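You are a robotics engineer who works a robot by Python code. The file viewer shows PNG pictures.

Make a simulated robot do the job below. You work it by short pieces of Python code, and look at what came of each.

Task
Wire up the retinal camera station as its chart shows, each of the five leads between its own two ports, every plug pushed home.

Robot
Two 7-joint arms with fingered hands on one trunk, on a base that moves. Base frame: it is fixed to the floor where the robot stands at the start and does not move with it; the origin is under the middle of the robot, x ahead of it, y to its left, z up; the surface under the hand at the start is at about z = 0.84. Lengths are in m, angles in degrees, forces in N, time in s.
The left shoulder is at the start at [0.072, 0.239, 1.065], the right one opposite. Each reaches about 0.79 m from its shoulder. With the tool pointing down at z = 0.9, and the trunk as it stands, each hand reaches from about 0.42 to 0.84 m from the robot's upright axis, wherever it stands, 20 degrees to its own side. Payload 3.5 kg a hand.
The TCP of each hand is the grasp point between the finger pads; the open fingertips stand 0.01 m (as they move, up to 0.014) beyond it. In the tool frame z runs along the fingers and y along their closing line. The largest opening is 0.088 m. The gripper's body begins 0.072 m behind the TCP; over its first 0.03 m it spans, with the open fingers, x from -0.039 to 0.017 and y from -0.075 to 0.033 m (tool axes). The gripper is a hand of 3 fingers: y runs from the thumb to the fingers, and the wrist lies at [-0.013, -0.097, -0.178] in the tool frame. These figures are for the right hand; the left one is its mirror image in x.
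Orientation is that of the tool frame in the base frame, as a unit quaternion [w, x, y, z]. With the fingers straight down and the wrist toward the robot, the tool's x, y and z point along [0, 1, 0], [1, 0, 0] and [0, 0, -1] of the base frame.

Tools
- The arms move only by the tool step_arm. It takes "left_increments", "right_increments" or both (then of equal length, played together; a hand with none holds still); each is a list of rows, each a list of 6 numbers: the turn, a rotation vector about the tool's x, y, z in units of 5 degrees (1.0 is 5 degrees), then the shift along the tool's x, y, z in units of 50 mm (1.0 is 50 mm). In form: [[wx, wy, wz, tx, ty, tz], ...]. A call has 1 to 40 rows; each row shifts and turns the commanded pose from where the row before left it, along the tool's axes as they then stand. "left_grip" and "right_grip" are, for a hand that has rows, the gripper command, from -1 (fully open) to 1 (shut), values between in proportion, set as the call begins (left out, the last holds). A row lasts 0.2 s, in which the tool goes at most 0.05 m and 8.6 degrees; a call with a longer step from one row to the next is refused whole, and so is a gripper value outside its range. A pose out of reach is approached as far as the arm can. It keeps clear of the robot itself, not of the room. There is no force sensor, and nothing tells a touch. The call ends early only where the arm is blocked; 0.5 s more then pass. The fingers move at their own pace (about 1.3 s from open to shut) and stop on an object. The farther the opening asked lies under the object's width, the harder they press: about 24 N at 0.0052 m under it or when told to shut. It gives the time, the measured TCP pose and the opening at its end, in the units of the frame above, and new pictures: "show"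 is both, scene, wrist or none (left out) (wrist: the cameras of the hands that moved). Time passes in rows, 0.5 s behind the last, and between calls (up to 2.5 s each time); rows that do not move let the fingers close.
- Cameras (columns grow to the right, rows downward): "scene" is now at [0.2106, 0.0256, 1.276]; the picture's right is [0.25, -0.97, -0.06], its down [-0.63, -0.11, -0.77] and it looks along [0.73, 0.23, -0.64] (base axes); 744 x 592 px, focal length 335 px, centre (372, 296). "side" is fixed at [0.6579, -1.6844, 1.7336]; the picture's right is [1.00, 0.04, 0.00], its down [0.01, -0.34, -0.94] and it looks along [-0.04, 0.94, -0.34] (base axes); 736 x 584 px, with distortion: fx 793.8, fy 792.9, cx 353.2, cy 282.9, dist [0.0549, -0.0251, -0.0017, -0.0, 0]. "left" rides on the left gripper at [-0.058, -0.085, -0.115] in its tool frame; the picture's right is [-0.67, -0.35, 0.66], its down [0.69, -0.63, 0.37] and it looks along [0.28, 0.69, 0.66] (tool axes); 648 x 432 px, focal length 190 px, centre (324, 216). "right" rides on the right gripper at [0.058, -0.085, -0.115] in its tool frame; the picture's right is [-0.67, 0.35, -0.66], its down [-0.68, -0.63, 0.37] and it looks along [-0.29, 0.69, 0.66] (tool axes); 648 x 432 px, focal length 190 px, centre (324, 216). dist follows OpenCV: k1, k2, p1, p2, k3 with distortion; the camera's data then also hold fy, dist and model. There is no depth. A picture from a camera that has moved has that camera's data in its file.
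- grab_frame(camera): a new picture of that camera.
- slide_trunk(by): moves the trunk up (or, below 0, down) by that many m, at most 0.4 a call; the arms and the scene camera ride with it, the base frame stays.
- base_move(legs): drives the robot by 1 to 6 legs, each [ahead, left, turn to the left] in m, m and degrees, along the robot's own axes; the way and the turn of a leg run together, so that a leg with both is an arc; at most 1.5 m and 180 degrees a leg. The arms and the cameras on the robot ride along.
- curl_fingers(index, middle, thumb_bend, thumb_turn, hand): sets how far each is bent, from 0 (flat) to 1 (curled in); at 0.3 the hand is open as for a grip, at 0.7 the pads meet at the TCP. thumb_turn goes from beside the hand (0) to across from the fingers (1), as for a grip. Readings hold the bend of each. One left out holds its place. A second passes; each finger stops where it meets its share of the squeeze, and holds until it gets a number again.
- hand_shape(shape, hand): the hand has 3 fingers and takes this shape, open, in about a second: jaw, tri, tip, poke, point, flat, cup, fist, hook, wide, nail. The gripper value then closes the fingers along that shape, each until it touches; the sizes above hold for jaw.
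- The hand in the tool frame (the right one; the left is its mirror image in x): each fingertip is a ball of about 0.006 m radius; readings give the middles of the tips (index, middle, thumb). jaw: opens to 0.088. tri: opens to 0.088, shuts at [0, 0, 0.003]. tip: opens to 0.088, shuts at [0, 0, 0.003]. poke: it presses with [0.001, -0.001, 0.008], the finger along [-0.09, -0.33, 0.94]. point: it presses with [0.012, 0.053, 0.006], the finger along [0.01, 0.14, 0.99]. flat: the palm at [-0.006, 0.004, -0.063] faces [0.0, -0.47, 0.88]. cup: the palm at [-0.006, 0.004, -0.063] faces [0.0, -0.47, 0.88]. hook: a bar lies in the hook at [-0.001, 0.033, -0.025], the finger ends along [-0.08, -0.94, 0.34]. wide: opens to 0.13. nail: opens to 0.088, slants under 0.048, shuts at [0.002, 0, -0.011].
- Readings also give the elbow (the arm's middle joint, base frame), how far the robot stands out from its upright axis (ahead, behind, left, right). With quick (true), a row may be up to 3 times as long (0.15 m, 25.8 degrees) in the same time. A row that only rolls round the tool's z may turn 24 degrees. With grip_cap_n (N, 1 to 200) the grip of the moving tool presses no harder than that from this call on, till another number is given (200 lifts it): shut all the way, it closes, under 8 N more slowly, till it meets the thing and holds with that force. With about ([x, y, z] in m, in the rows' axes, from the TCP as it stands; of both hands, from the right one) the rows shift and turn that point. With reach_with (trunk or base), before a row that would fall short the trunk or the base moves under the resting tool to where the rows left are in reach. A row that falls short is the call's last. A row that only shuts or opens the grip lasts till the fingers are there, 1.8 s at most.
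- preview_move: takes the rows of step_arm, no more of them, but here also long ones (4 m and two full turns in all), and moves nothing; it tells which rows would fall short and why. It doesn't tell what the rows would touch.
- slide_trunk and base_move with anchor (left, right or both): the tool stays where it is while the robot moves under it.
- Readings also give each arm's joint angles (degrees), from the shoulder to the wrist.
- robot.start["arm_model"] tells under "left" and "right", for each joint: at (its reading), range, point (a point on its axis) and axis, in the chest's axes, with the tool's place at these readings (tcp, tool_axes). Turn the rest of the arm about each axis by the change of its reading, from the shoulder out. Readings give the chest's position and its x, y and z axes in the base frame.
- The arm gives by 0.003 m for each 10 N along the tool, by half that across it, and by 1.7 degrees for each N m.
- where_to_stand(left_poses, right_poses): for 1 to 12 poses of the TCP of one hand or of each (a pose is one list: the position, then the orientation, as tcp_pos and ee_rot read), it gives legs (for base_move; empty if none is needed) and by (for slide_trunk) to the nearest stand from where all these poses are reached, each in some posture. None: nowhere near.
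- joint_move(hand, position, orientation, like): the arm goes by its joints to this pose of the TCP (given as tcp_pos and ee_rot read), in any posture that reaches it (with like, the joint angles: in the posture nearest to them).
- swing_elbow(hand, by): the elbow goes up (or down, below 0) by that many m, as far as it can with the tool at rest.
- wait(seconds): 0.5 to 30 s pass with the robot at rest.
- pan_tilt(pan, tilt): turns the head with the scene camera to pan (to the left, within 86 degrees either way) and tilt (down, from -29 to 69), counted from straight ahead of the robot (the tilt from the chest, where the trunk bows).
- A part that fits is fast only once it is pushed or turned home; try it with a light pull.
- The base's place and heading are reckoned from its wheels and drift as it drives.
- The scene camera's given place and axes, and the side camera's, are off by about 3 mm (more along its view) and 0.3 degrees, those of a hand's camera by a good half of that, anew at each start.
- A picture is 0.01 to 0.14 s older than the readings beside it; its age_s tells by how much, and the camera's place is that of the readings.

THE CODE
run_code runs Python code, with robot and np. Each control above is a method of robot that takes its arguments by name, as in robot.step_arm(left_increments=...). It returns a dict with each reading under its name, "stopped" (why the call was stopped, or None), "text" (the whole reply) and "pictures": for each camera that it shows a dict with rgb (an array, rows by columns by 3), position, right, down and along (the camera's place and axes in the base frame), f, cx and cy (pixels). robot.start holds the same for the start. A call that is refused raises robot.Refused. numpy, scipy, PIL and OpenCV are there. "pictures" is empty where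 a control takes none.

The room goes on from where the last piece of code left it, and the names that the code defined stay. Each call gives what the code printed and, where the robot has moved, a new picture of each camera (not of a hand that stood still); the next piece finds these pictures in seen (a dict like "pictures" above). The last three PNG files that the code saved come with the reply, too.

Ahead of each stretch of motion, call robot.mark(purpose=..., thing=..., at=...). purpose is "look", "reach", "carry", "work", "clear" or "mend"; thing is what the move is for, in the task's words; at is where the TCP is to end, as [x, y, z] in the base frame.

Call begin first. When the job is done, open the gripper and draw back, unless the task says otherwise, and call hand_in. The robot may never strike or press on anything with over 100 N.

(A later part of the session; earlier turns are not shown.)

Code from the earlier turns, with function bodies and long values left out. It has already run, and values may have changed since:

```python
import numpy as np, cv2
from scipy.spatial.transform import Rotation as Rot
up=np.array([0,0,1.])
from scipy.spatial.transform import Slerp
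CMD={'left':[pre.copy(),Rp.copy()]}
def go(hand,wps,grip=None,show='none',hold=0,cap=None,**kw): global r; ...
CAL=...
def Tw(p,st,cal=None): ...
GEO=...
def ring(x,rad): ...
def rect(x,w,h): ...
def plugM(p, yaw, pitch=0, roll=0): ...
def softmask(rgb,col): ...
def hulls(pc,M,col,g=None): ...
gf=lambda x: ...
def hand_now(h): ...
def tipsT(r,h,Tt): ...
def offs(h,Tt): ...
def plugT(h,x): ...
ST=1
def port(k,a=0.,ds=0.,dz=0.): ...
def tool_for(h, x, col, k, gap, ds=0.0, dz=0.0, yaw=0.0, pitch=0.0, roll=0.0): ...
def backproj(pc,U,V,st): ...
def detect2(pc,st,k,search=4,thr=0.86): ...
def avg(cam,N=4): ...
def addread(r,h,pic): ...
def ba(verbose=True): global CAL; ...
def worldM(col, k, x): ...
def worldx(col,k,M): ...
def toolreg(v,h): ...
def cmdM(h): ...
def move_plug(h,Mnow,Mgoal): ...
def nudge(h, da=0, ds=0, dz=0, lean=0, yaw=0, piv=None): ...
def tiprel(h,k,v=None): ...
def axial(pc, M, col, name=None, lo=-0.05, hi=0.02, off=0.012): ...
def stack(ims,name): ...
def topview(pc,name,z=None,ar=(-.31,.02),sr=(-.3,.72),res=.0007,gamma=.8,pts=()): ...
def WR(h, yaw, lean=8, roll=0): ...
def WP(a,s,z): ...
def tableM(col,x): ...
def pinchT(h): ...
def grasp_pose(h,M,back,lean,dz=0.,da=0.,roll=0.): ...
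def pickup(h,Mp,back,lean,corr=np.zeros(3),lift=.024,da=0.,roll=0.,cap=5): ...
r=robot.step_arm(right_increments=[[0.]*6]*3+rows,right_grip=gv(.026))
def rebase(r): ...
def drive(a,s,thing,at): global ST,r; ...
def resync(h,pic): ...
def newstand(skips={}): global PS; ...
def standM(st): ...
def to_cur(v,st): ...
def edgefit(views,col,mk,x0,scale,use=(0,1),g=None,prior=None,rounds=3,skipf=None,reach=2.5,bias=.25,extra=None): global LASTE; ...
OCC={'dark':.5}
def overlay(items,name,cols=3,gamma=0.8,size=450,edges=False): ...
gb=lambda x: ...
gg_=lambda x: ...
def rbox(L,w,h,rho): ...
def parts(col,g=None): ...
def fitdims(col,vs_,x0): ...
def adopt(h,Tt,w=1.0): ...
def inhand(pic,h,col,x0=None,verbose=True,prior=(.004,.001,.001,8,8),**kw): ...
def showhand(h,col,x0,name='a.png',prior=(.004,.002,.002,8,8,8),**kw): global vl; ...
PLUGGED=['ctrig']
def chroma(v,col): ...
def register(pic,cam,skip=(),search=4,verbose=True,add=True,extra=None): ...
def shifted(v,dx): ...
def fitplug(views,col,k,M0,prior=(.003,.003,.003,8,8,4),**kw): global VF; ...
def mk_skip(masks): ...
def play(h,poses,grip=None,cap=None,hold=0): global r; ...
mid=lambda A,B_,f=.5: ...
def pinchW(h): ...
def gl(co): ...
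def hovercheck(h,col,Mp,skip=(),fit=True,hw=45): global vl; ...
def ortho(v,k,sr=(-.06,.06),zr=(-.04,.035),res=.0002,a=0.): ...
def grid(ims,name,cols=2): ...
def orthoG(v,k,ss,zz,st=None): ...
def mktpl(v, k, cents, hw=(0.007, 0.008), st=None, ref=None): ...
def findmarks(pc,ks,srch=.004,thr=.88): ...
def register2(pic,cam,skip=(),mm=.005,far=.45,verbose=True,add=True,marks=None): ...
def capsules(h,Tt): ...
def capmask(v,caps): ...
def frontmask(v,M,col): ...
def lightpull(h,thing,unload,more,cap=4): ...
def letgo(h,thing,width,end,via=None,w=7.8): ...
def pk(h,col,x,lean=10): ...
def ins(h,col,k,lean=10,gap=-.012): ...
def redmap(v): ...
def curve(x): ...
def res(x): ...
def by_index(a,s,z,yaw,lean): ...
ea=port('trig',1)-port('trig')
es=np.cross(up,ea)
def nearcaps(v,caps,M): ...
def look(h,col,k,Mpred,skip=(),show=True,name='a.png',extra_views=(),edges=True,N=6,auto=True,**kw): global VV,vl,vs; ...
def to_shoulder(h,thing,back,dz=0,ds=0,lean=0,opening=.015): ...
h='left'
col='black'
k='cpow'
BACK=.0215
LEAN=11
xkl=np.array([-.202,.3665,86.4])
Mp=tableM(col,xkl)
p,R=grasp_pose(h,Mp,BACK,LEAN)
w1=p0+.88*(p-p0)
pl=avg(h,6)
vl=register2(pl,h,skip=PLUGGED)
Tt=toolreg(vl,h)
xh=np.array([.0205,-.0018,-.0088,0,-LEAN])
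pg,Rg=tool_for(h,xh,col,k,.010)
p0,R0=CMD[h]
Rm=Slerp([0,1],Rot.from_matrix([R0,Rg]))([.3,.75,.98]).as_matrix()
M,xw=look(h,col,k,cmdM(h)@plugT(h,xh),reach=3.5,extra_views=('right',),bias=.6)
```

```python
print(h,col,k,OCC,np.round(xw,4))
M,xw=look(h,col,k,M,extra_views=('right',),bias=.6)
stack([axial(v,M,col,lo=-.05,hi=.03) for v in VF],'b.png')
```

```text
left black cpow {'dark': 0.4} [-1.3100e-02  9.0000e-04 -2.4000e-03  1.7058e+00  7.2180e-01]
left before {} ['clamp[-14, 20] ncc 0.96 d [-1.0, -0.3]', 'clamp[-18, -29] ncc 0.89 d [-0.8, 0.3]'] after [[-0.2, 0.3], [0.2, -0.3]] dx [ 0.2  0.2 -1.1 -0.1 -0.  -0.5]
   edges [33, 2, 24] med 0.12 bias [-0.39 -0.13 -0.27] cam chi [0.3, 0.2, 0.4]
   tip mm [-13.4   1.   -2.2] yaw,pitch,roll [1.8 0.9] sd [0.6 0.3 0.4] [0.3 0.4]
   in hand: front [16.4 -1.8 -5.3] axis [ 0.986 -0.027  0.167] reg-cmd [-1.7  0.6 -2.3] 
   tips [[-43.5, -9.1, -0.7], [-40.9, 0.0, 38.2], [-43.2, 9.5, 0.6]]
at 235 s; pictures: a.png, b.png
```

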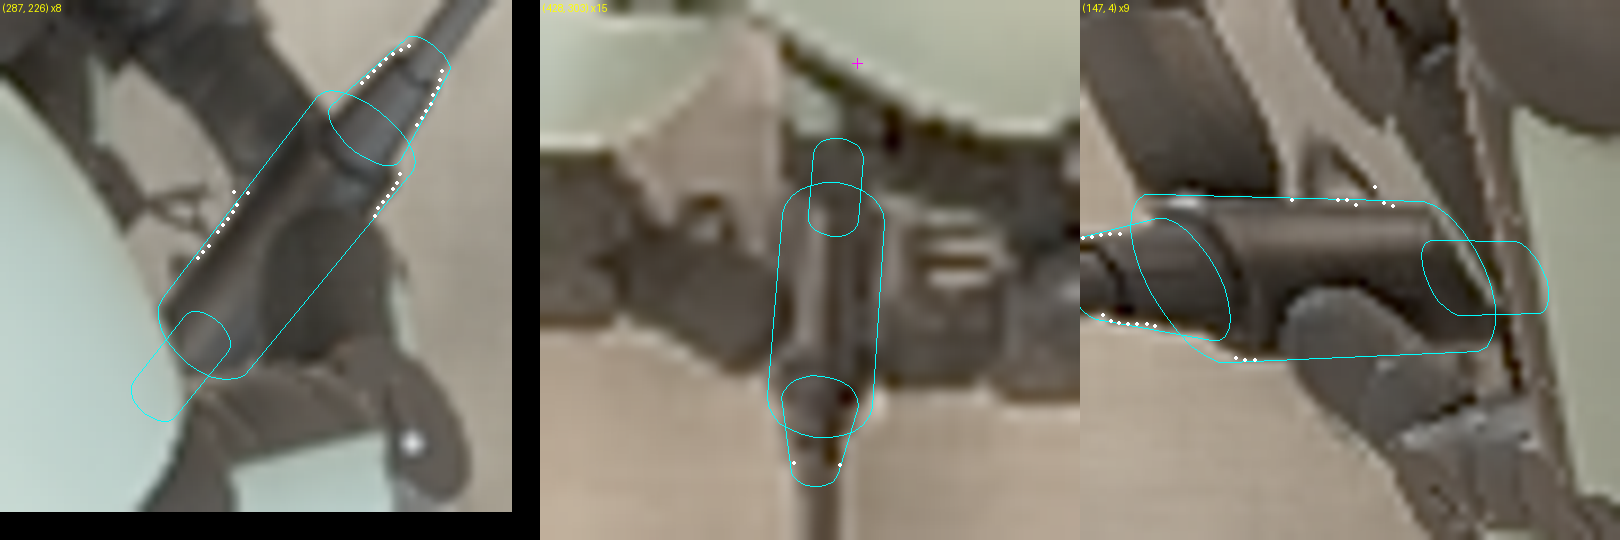

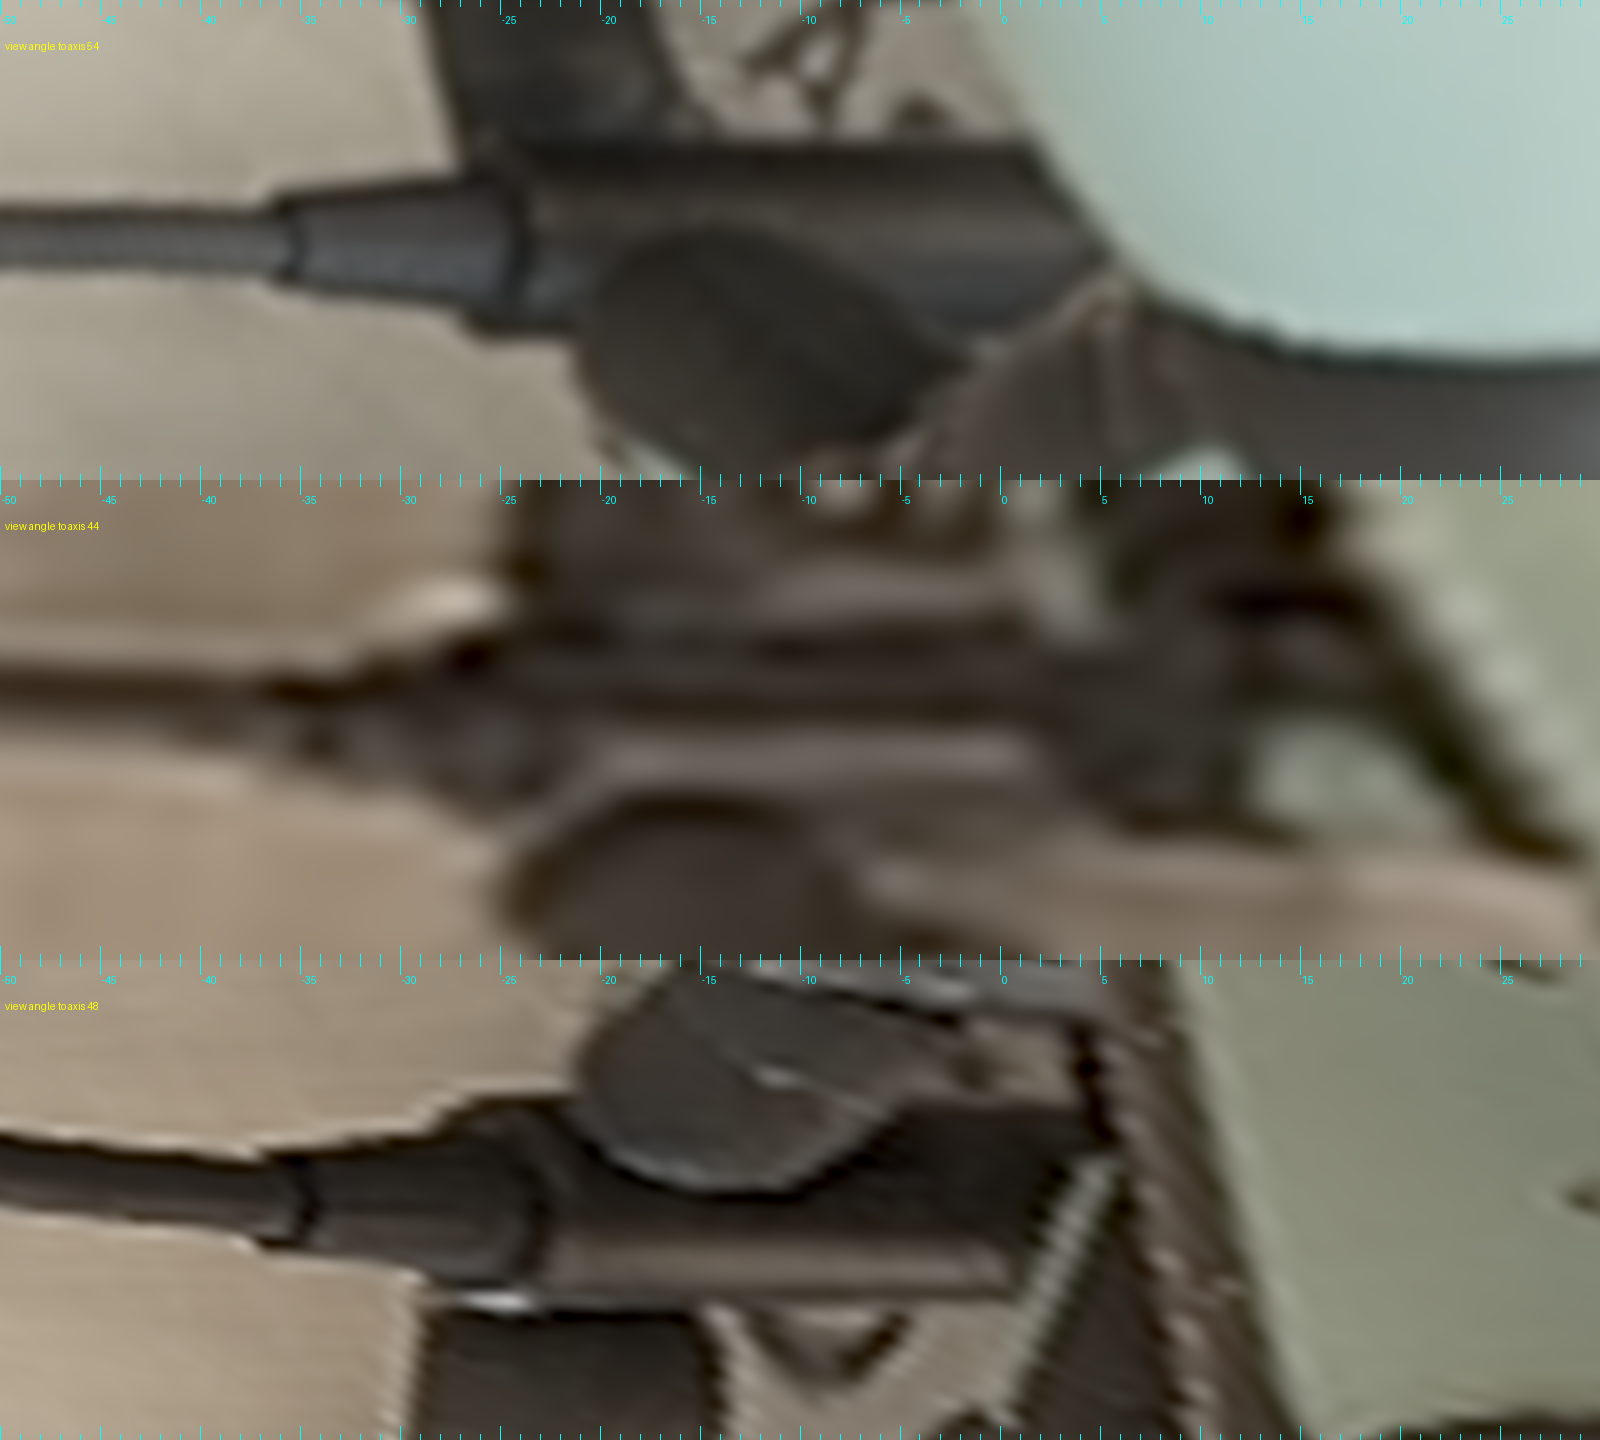

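```python
Mg=worldM(col,k,[-.005,0,0,0,1]); P1=move_plug(h,M,Mg)
robot.mark(purpose='carry',thing='black lead plug to the camera power port',at=[float(x) for x in P1[0]])
go(h,[P1],N=3,hold=1)
M,xw=look(h,col,k,Mg,extra_views=('right',),bias=.6)
stack([axial(v,M,col,lo=-.05,hi=.03) for v in VF],'b.png')
```

```text
left t 235.6 stop None tcp [-0.0349  0.4315  0.8721] err mm [-0.6  2.1 -3.6] rot err [ 0.5  -0.36 -0.04] w 0.0057 
   q [90.9, 40.3, -64.3, 71.7, 122.0, -70.2, -31.4] elbow [-0.264  0.723  1.043] 
   tips [[-0.0031, 0.0078, -0.0106], [0.0067, -0.0021, -0.0456], [-0.001, -0.0109, -0.0108]] bend [0.74, 0.98, 0.5, 1.0]
left before {'trig': [-0.1, -0.4]} ['clamp[-14, 20] ncc 0.95 d [-1.1, -0.4]'] after [[0.0, -0.0], [-0.1, 0.1]] dx [ 0.   0.7 -0.7 -0.4  0.6  0.5]
   edges [37, 2, 29] med 0.13 bias [-0.48  0.   -0.4 ] cam chi [0.3, 0.3, 0.4]
   tip mm [-3.8  1.1 -1.2] yaw,pitch,roll [-1.4  0.7] sd [0.4 0.2 0.3] [0.3 0.3]
   in hand: front [15.6 -1.9 -5.3] axis [ 0.985 -0.005  0.173] reg-cmd [ 0.4  1.9 -3.4] 
   tips [[-33.4, -7.8, 0.3], [-30.0, 1.8, 36.6], [-30.8, 10.8, 1.0]]
at 236 s; pictures: scene, left, side, a.png, b.png
```

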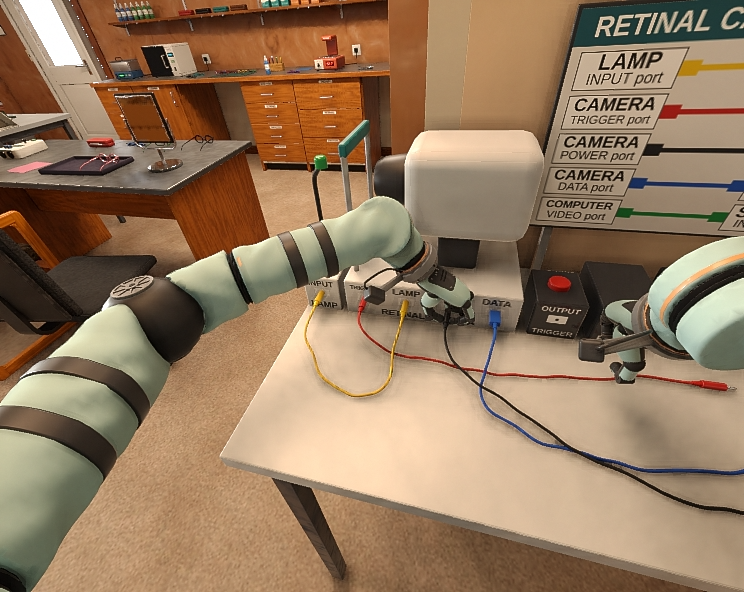

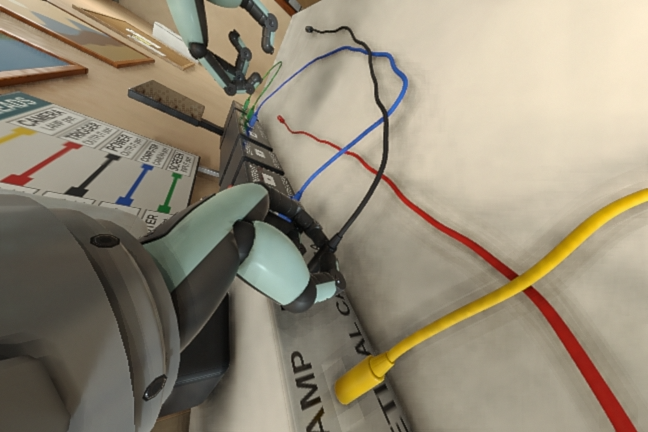

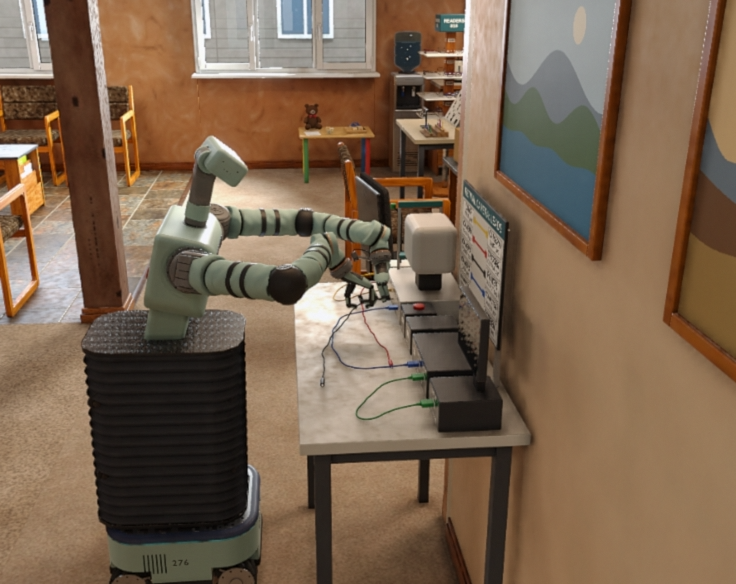

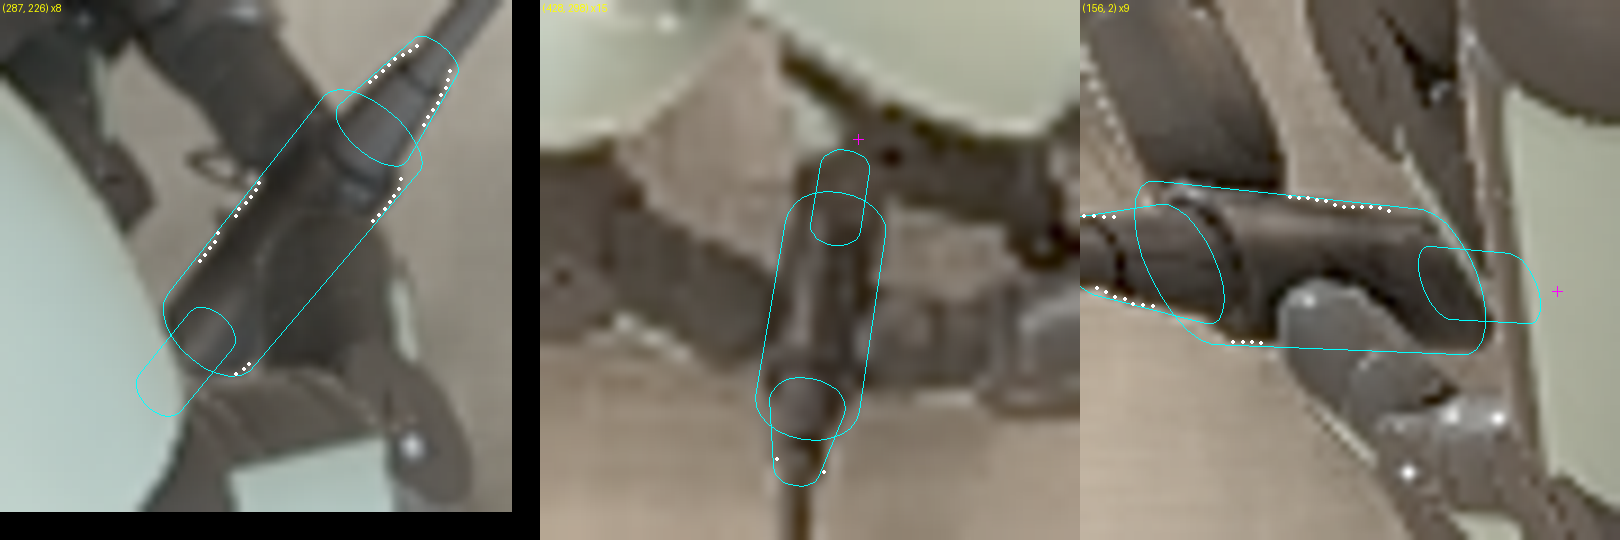

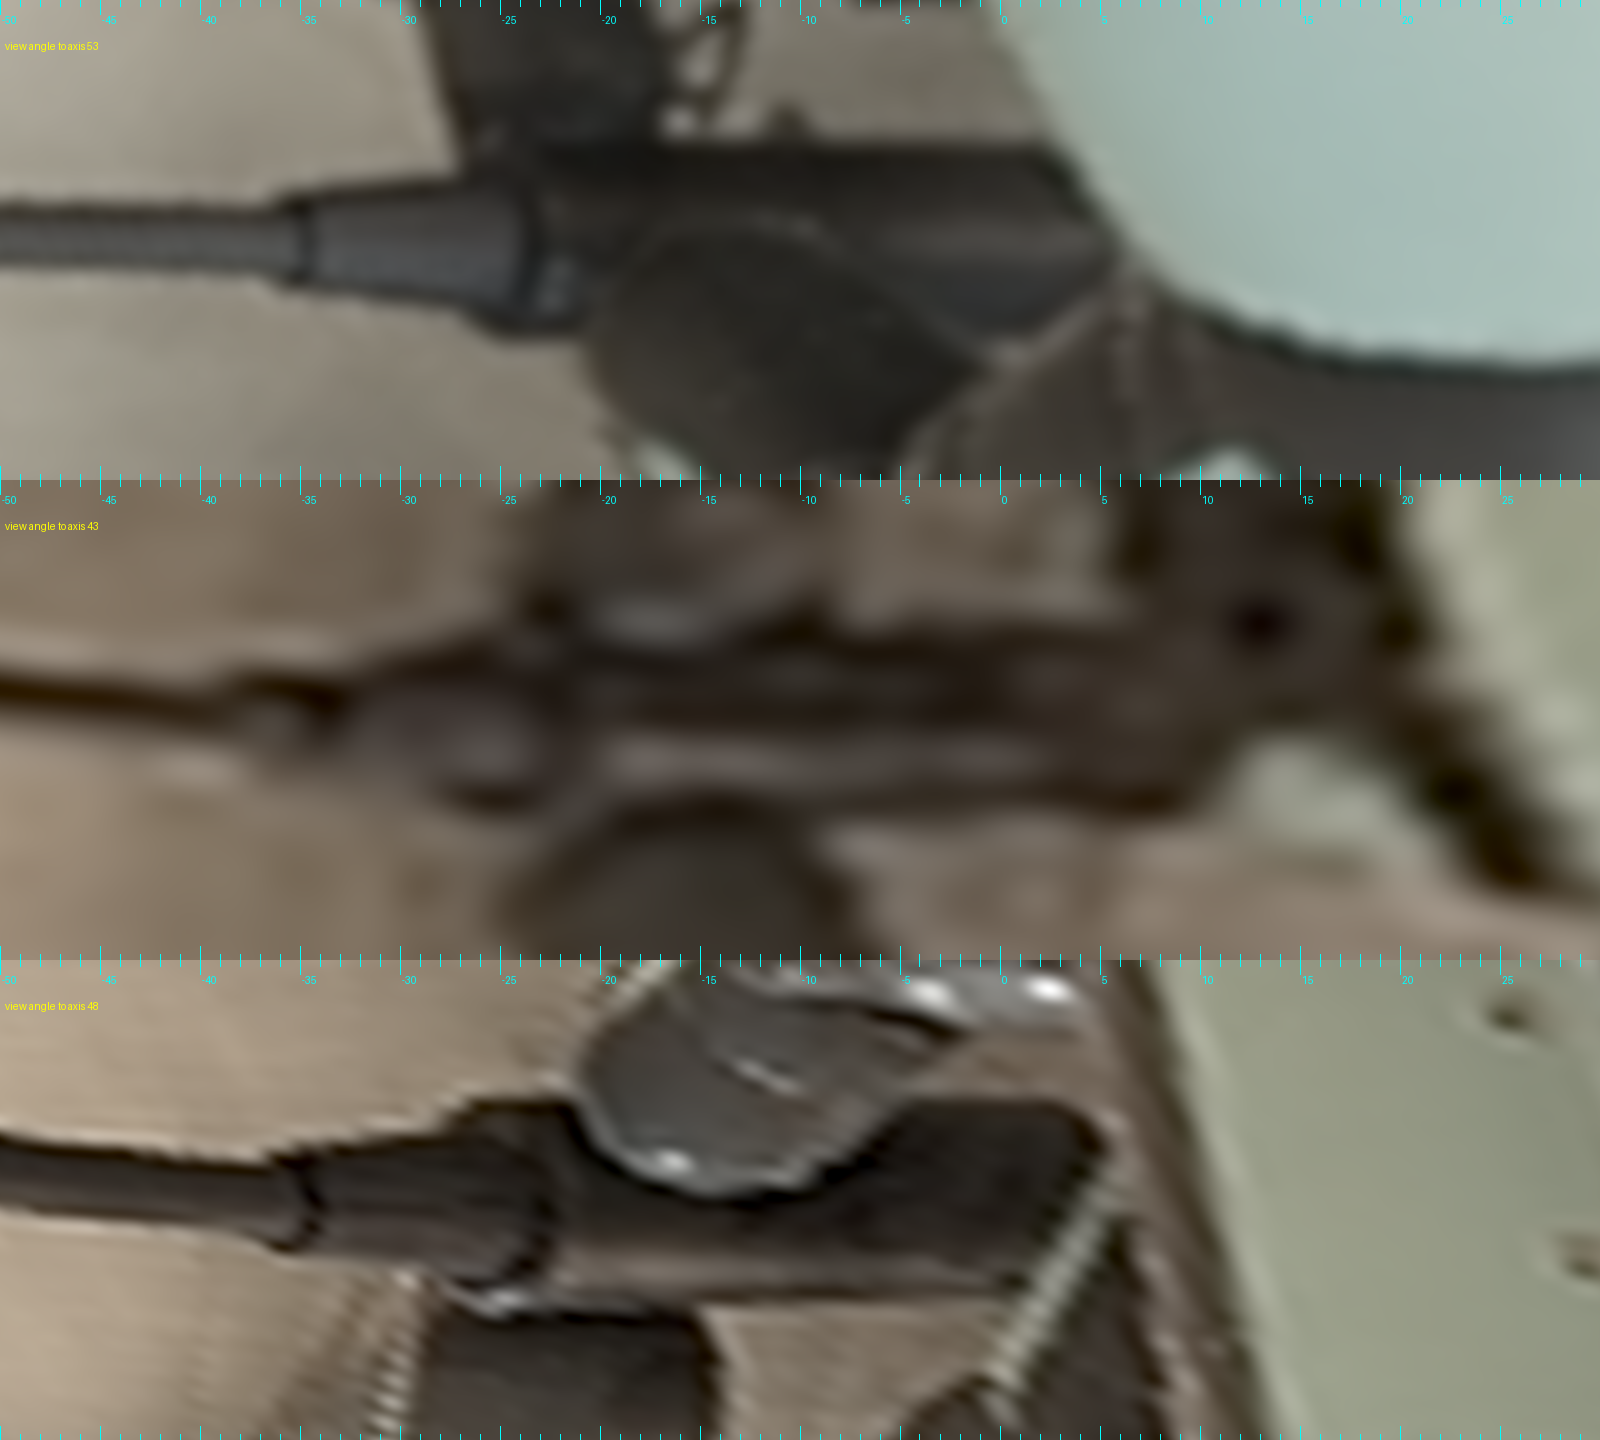

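```python
Ma=worldM(col,k,[-.0040,.0001,-.0001,-.3,.8]); Mg=worldM(col,k,[.0015,.0001,-.0001,-.3,.8])
P1=move_plug(h,M,Ma); P2=move_plug(h,M,Mg)
robot.mark(purpose='work',thing='black lead plug into the camera power port',at=[float(x) for x in P2[0]])
play(h,[P1,mid(P1,P2,.15),mid(P1,P2,.55),P2],hold=1)
M,xw=look(h,col,k,Mg,extra_views=('right',),bias=.6)
stack([axial(v,worldM(col,k,[GEO[col]['pin'],0,0,0,0]),col,lo=-.06,hi=.02) for v in VF],'b.png')
```

```text
left t 236.7 stop None tcp [-0.0308  0.4291  0.8739] err mm [-1.9  1.1 -2.9] rot err [ 0.37 -0.56  0.24] w 0.0058 
   q [91.4, 39.6, -64.3, 70.3, 121.8, -70.3, -31.0] elbow [-0.266  0.721  1.045] 
   tips [[-0.0031, 0.0078, -0.0106], [0.0067, -0.0021, -0.0456], [-0.001, -0.0109, -0.0108]] bend [0.74, 0.98, 0.5, 1.0]
left before {'trig': [0.2, -0.8]} ['clamp[-14, 20] ncc 0.95 d [-0.9, -0.9]'] after [[0.0, 0.0], [-0.1, 0.1]] dx [-0.4  0.9 -0.2 -0.8  0.3  0.3]
   edges [39, 1, 31] med 0.11 bias [-0.45  0.27 -0.33] cam chi [0.2, 0.1, 0.3]
   tip mm [-0.4  0.   0.1] yaw,pitch,roll [ 0.3 -0.6] sd [0.4 0.3 0.3] [0.3 0.3]
   in hand: front [15.1 -1.9 -4.6] axis [ 0.981 -0.018  0.194] reg-cmd [-1.2  1.8 -2.1] 
   tips [[-29.5, -9.5, 2.7], [-26.2, 0.1, 38.9], [-27.2, 9.2, 3.4]]
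at 237 s; pictures: scene, left, side, a.png, b.png
```

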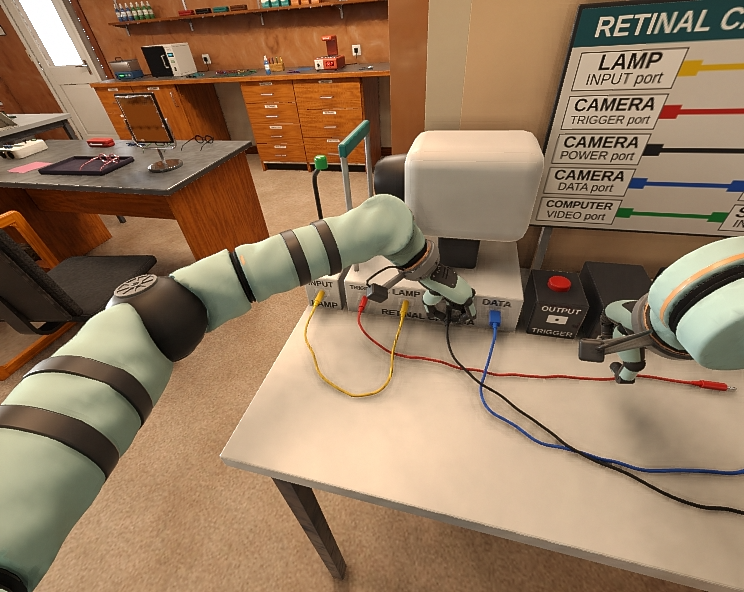

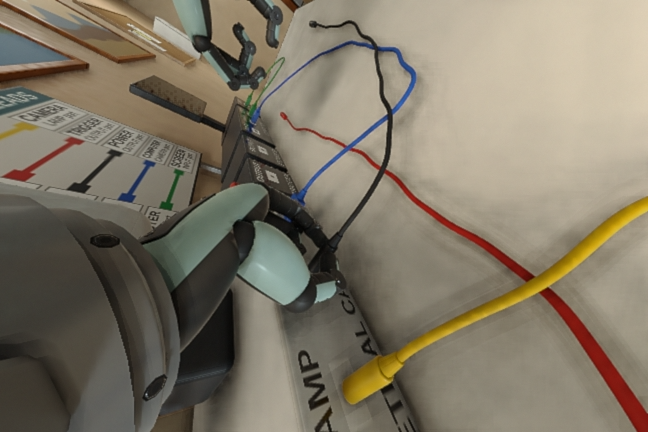

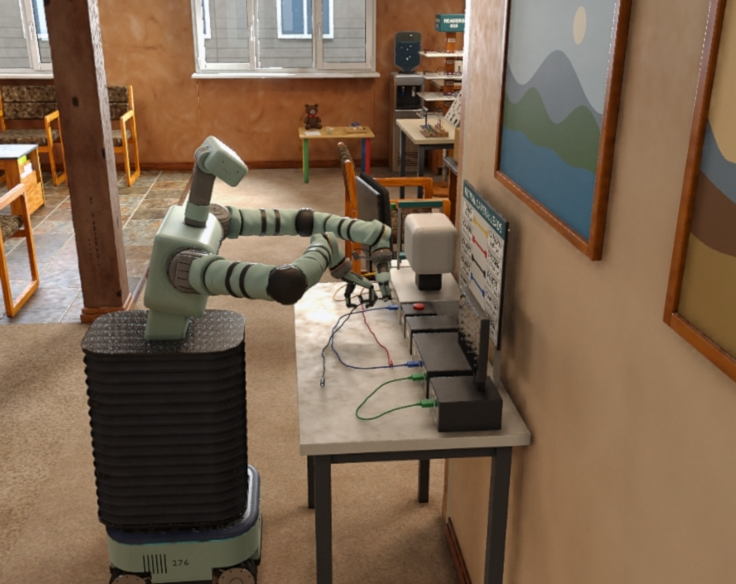

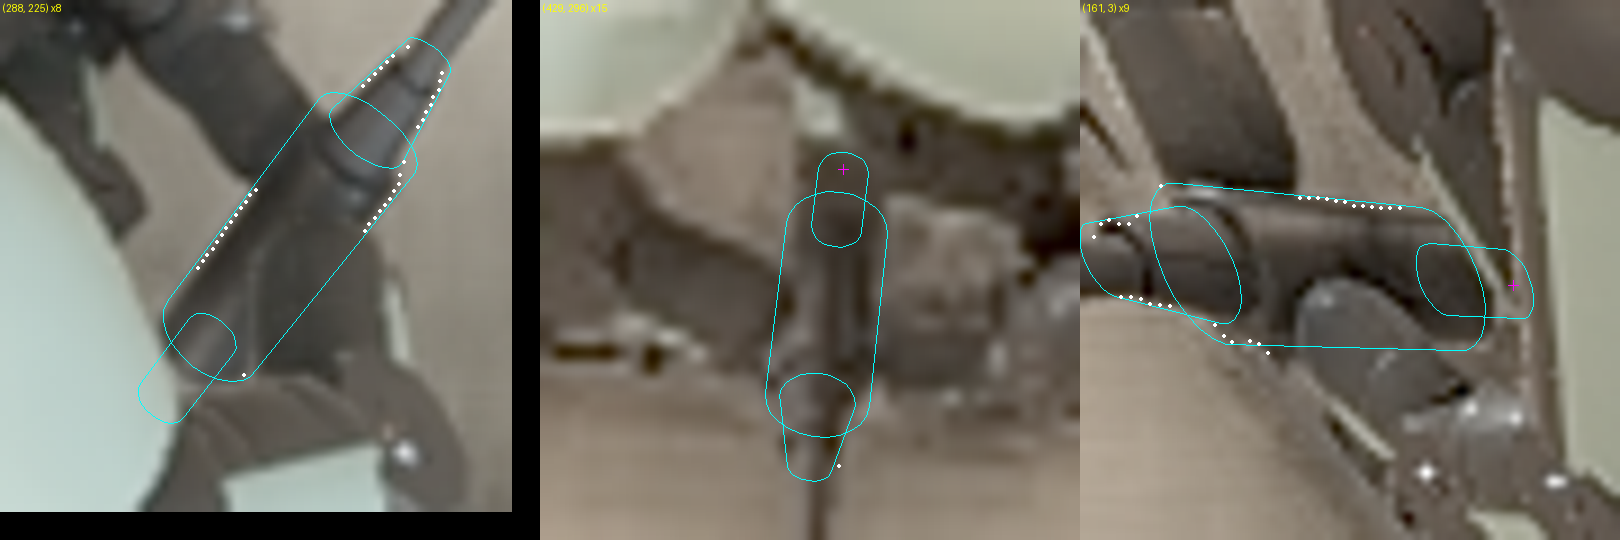

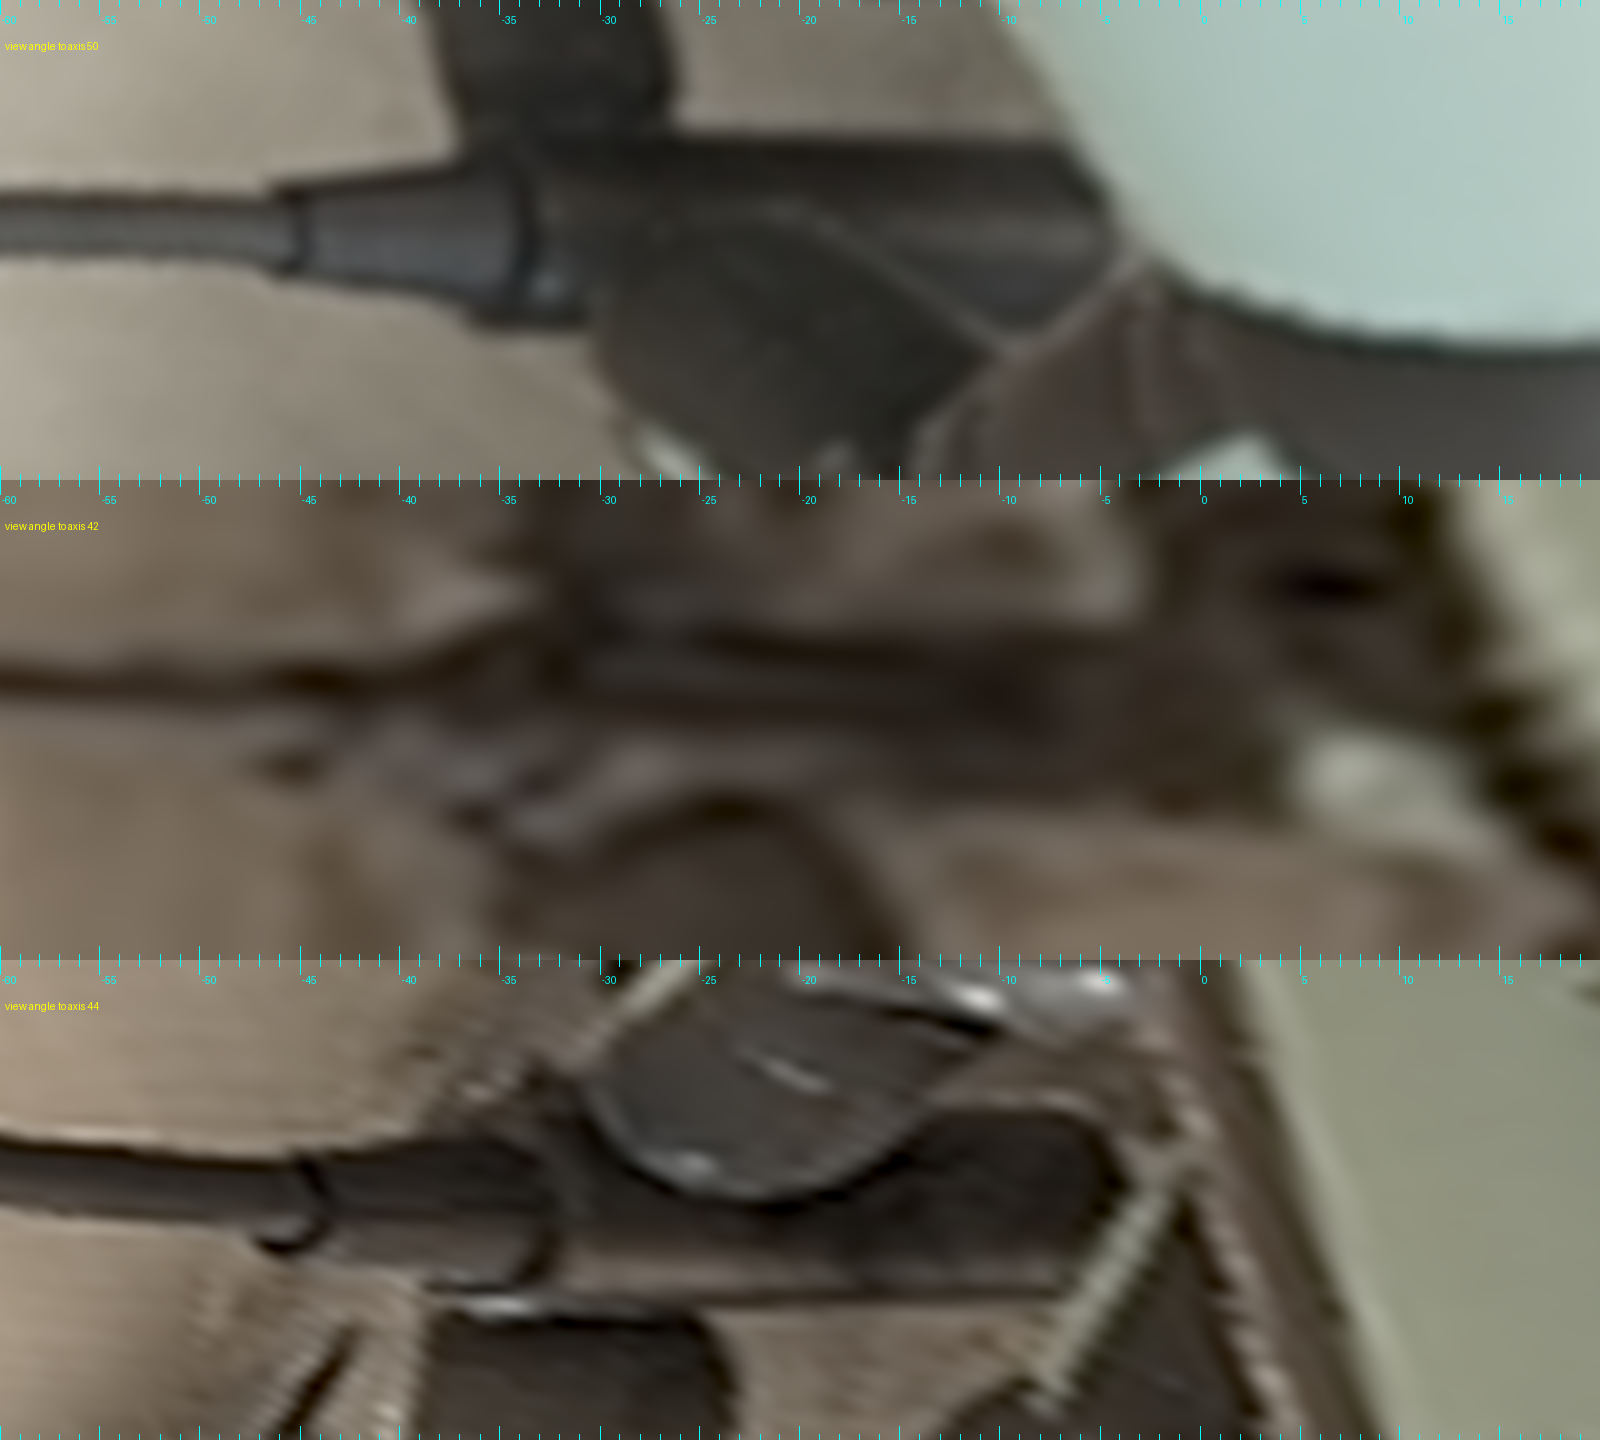

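```python
A=tuple(CMD[h]); P2=nudge(h,da=.005,dz=-.0004)
robot.mark(purpose='work',thing='black lead plug into the camera power port',at=[float(x) for x in P2[0]])
play(h,[mid(A,P2,f) for f in (.3,.7,1)],grip=1,cap=8,hold=1)
M,xw=look(h,col,k,worldM(col,k,[.002,0,0,0,0]),extra_views=('right',),bias=.6)
stack([axial(v,worldM(col,k,[GEO[col]['pin'],0,0,0,0]),col,lo=-.06,hi=.02) for v in VF],'b.png')
```

```text
left t 238.0 stop None tcp [-0.0265  0.4266  0.8732] err mm [-2.6 -1.4 -3.2] rot err [ 0.37 -0.45  0.24] w 0.0057 
   q [91.6, 38.4, -64.1, 68.1, 122.2, -70.8, -32.0] elbow [-0.264  0.714  1.041] 
   tips [[-0.0034, 0.0087, -0.0109], [0.0067, -0.0018, -0.0492], [-0.0044, -0.0111, -0.0113]] bend [0.74, 1.0, 0.5, 1.0]
left before {'trig': [0.1, 0.1]} ['clamp[-14, 20] ncc 0.96 d [0.1, -0.6]', 'cpow[23, -29] ncc 0.90 d [0.1, -0.2]'] after [[0.0, 0.0], [-0.3, 0.1], [0.1, -0.1]] dx [-0.4 -0.1 -0.2  0.   0.7  0.6]
   edges [39, 1, 13] med 0.09 bias [-0.52 -0.51  0.26] cam chi [0.2, 0.1, 0.3]
   tip mm [ 0.3 -2.2 -1.9] yaw,pitch,roll [-0.4 -6.2] sd [0.5 0.3 0.3] [0.4 0.4]
   in hand: front [11.  -1.8 -4.3] axis [ 0.957 -0.006  0.29 ] reg-cmd [-1.5 -0.3 -1.7] 
   tips [[-25.1, -12.4, 2.9], [-22.1, -2.2, 42.5], [-25.9, 7.4, 3.2]]
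at 238 s; pictures: scene, left, side, a.png, b.png
```

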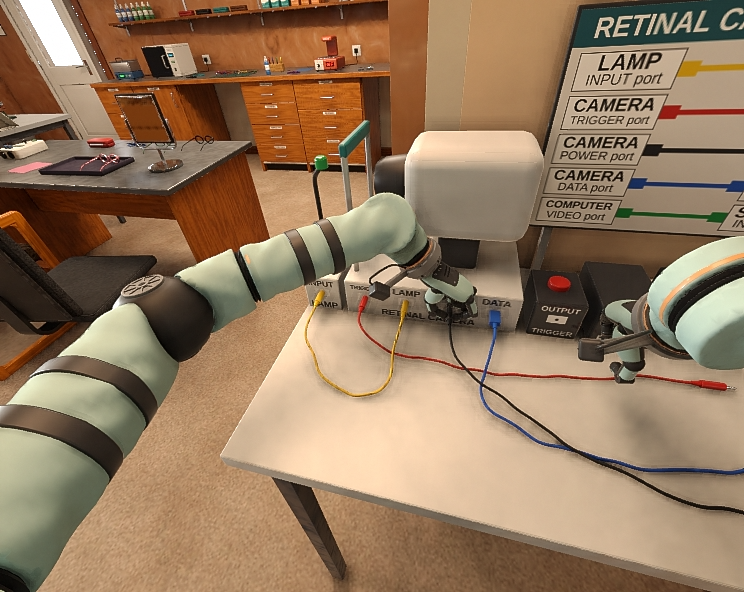

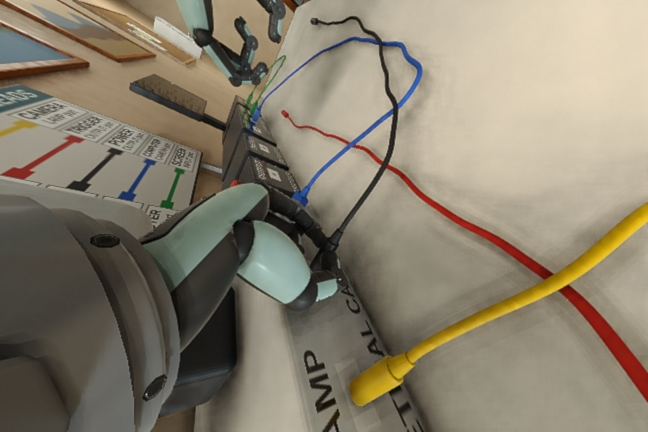

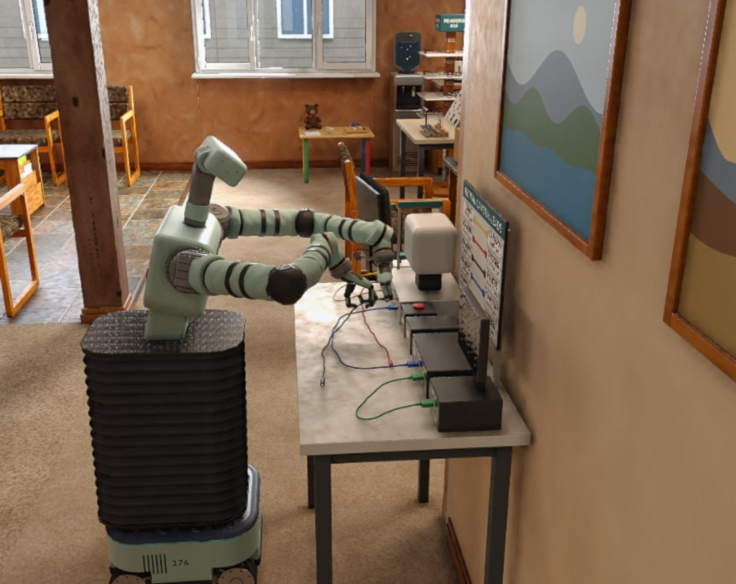

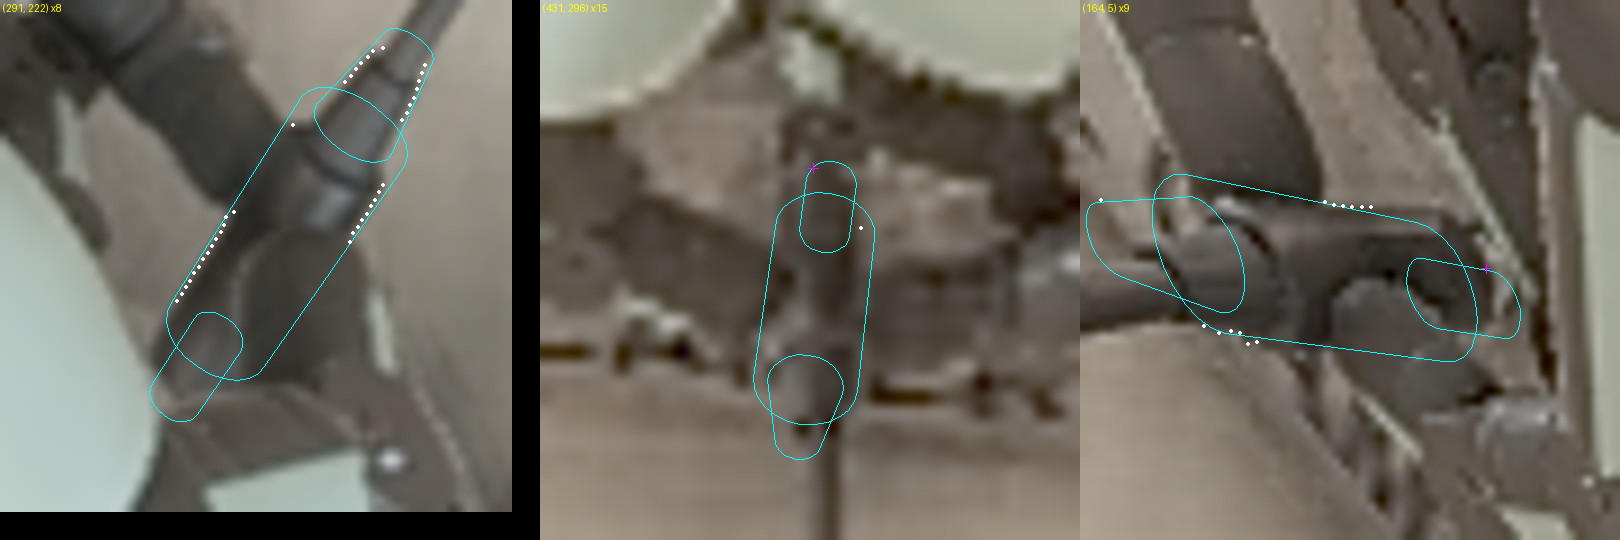

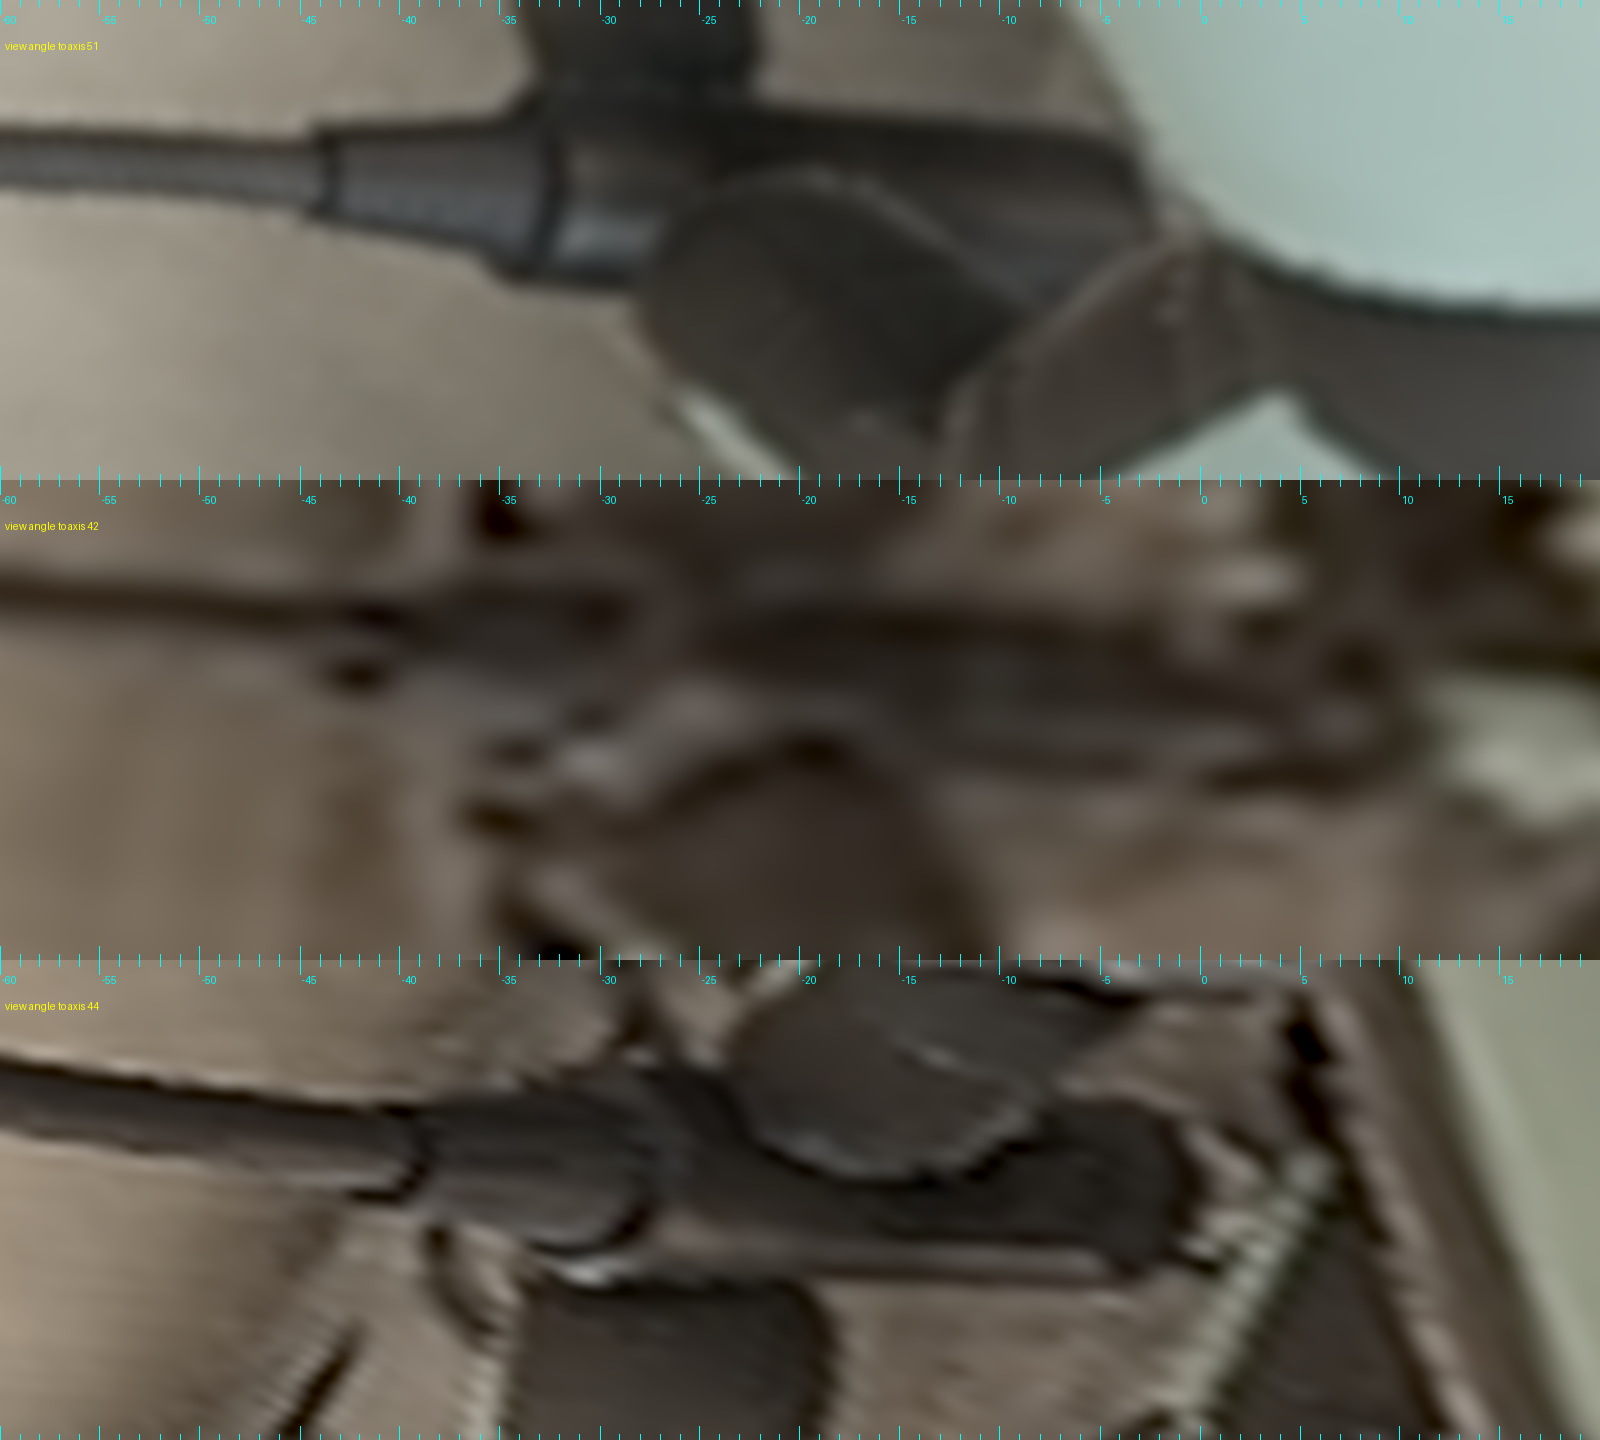

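```python
def axtri(views,M,pts):
    A=np.zeros((3,3)); b=np.zeros(3); rays=[]
    for pc,xy in zip(views,pts):
        if xy is None: continue
        e=M[:3,0]; v=M[:3,3]-pc['position']; w=np.cross(e,v); w/=np.linalg.norm(w)
        P=M[:3,3]+xy[0]*1e-3*e+xy[1]*1e-3*w; d=P-pc['position']; d/=np.linalg.norm(d); Q=np.eye(3)-np.outer(d,d); A+=Q; b+=Q@P; rays.append((Q,P))
    X=np.linalg.solve(A,b); print('res',[round(float(np.linalg.norm(Q@(X-P))*1e3),1) for Q,P in rays],end=' ')
    return np.round((np.array(Tw(X,ST))-[0,CAL['s'][k],CAL['z']])*1e3,1)
Mh_=worldM(col,k,[GEO[col]['pin'],0,0,0,0])
print(axtri(VF,Mh_,[(-44.4,-3.4),(-42.5,-3.75),(-41.3,-2.4)]))
print(axtri(VF,Mh_,[(-35,-2.65),None,(-31,-1.25)]))
print(axtri(VF,Mh_,[(-7,-.4),None,(-5.5,-.4)]))
M,xw=look(h,col,k,worldM(col,k,[.0045,0,0,4,-2]),extra_views=('right',),bias=.6,prior=(.001,.001,.001,4,4,4))
stack([axial(v,M,col,lo=-.05,hi=.03) for v in VF],'b.png')
```

```text
res [0.0, 0.1, 0.2] [-43.7  -3.7   0.9]
res [0.5, 0.5] [-34.1  -2.8   1.3]
res [0.3, 0.3] [-6.4 -0.7  0.1]
left before {'trig': [0.1, 0.1]} ['clamp[-14, 20] ncc 0.96 d [0.1, -0.6]', 'cpow[23, -29] ncc 0.90 d [0.1, -0.2]'] after [[0.0, -0.0], [-0.3, 0.1], [0.1, -0.1]] dx [-0.4 -0.1 -0.2  0.   0.7  0.5]
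   edges [42, 1, 22] med 0.1 bias [-0.4  -0.14 -0.32] cam chi [0.5, 0.0, 0.2]
   tip mm [ 2.4 -0.2 -0.3] yaw,pitch,roll [ 4.4 -1.5] sd [0.5 0.2 0.3] [0.3 0.3]
   in hand: front [13.  -3.  -4.7] axis [ 0.973 -0.091  0.21 ] reg-cmd [-1.3 -0.3 -1.7] 
   tips [[-25.0, -12.5, 2.9], [-22.0, -2.2, 42.5], [-25.7, 7.3, 3.2]]
at 238 s; pictures: a.png, b.png
```

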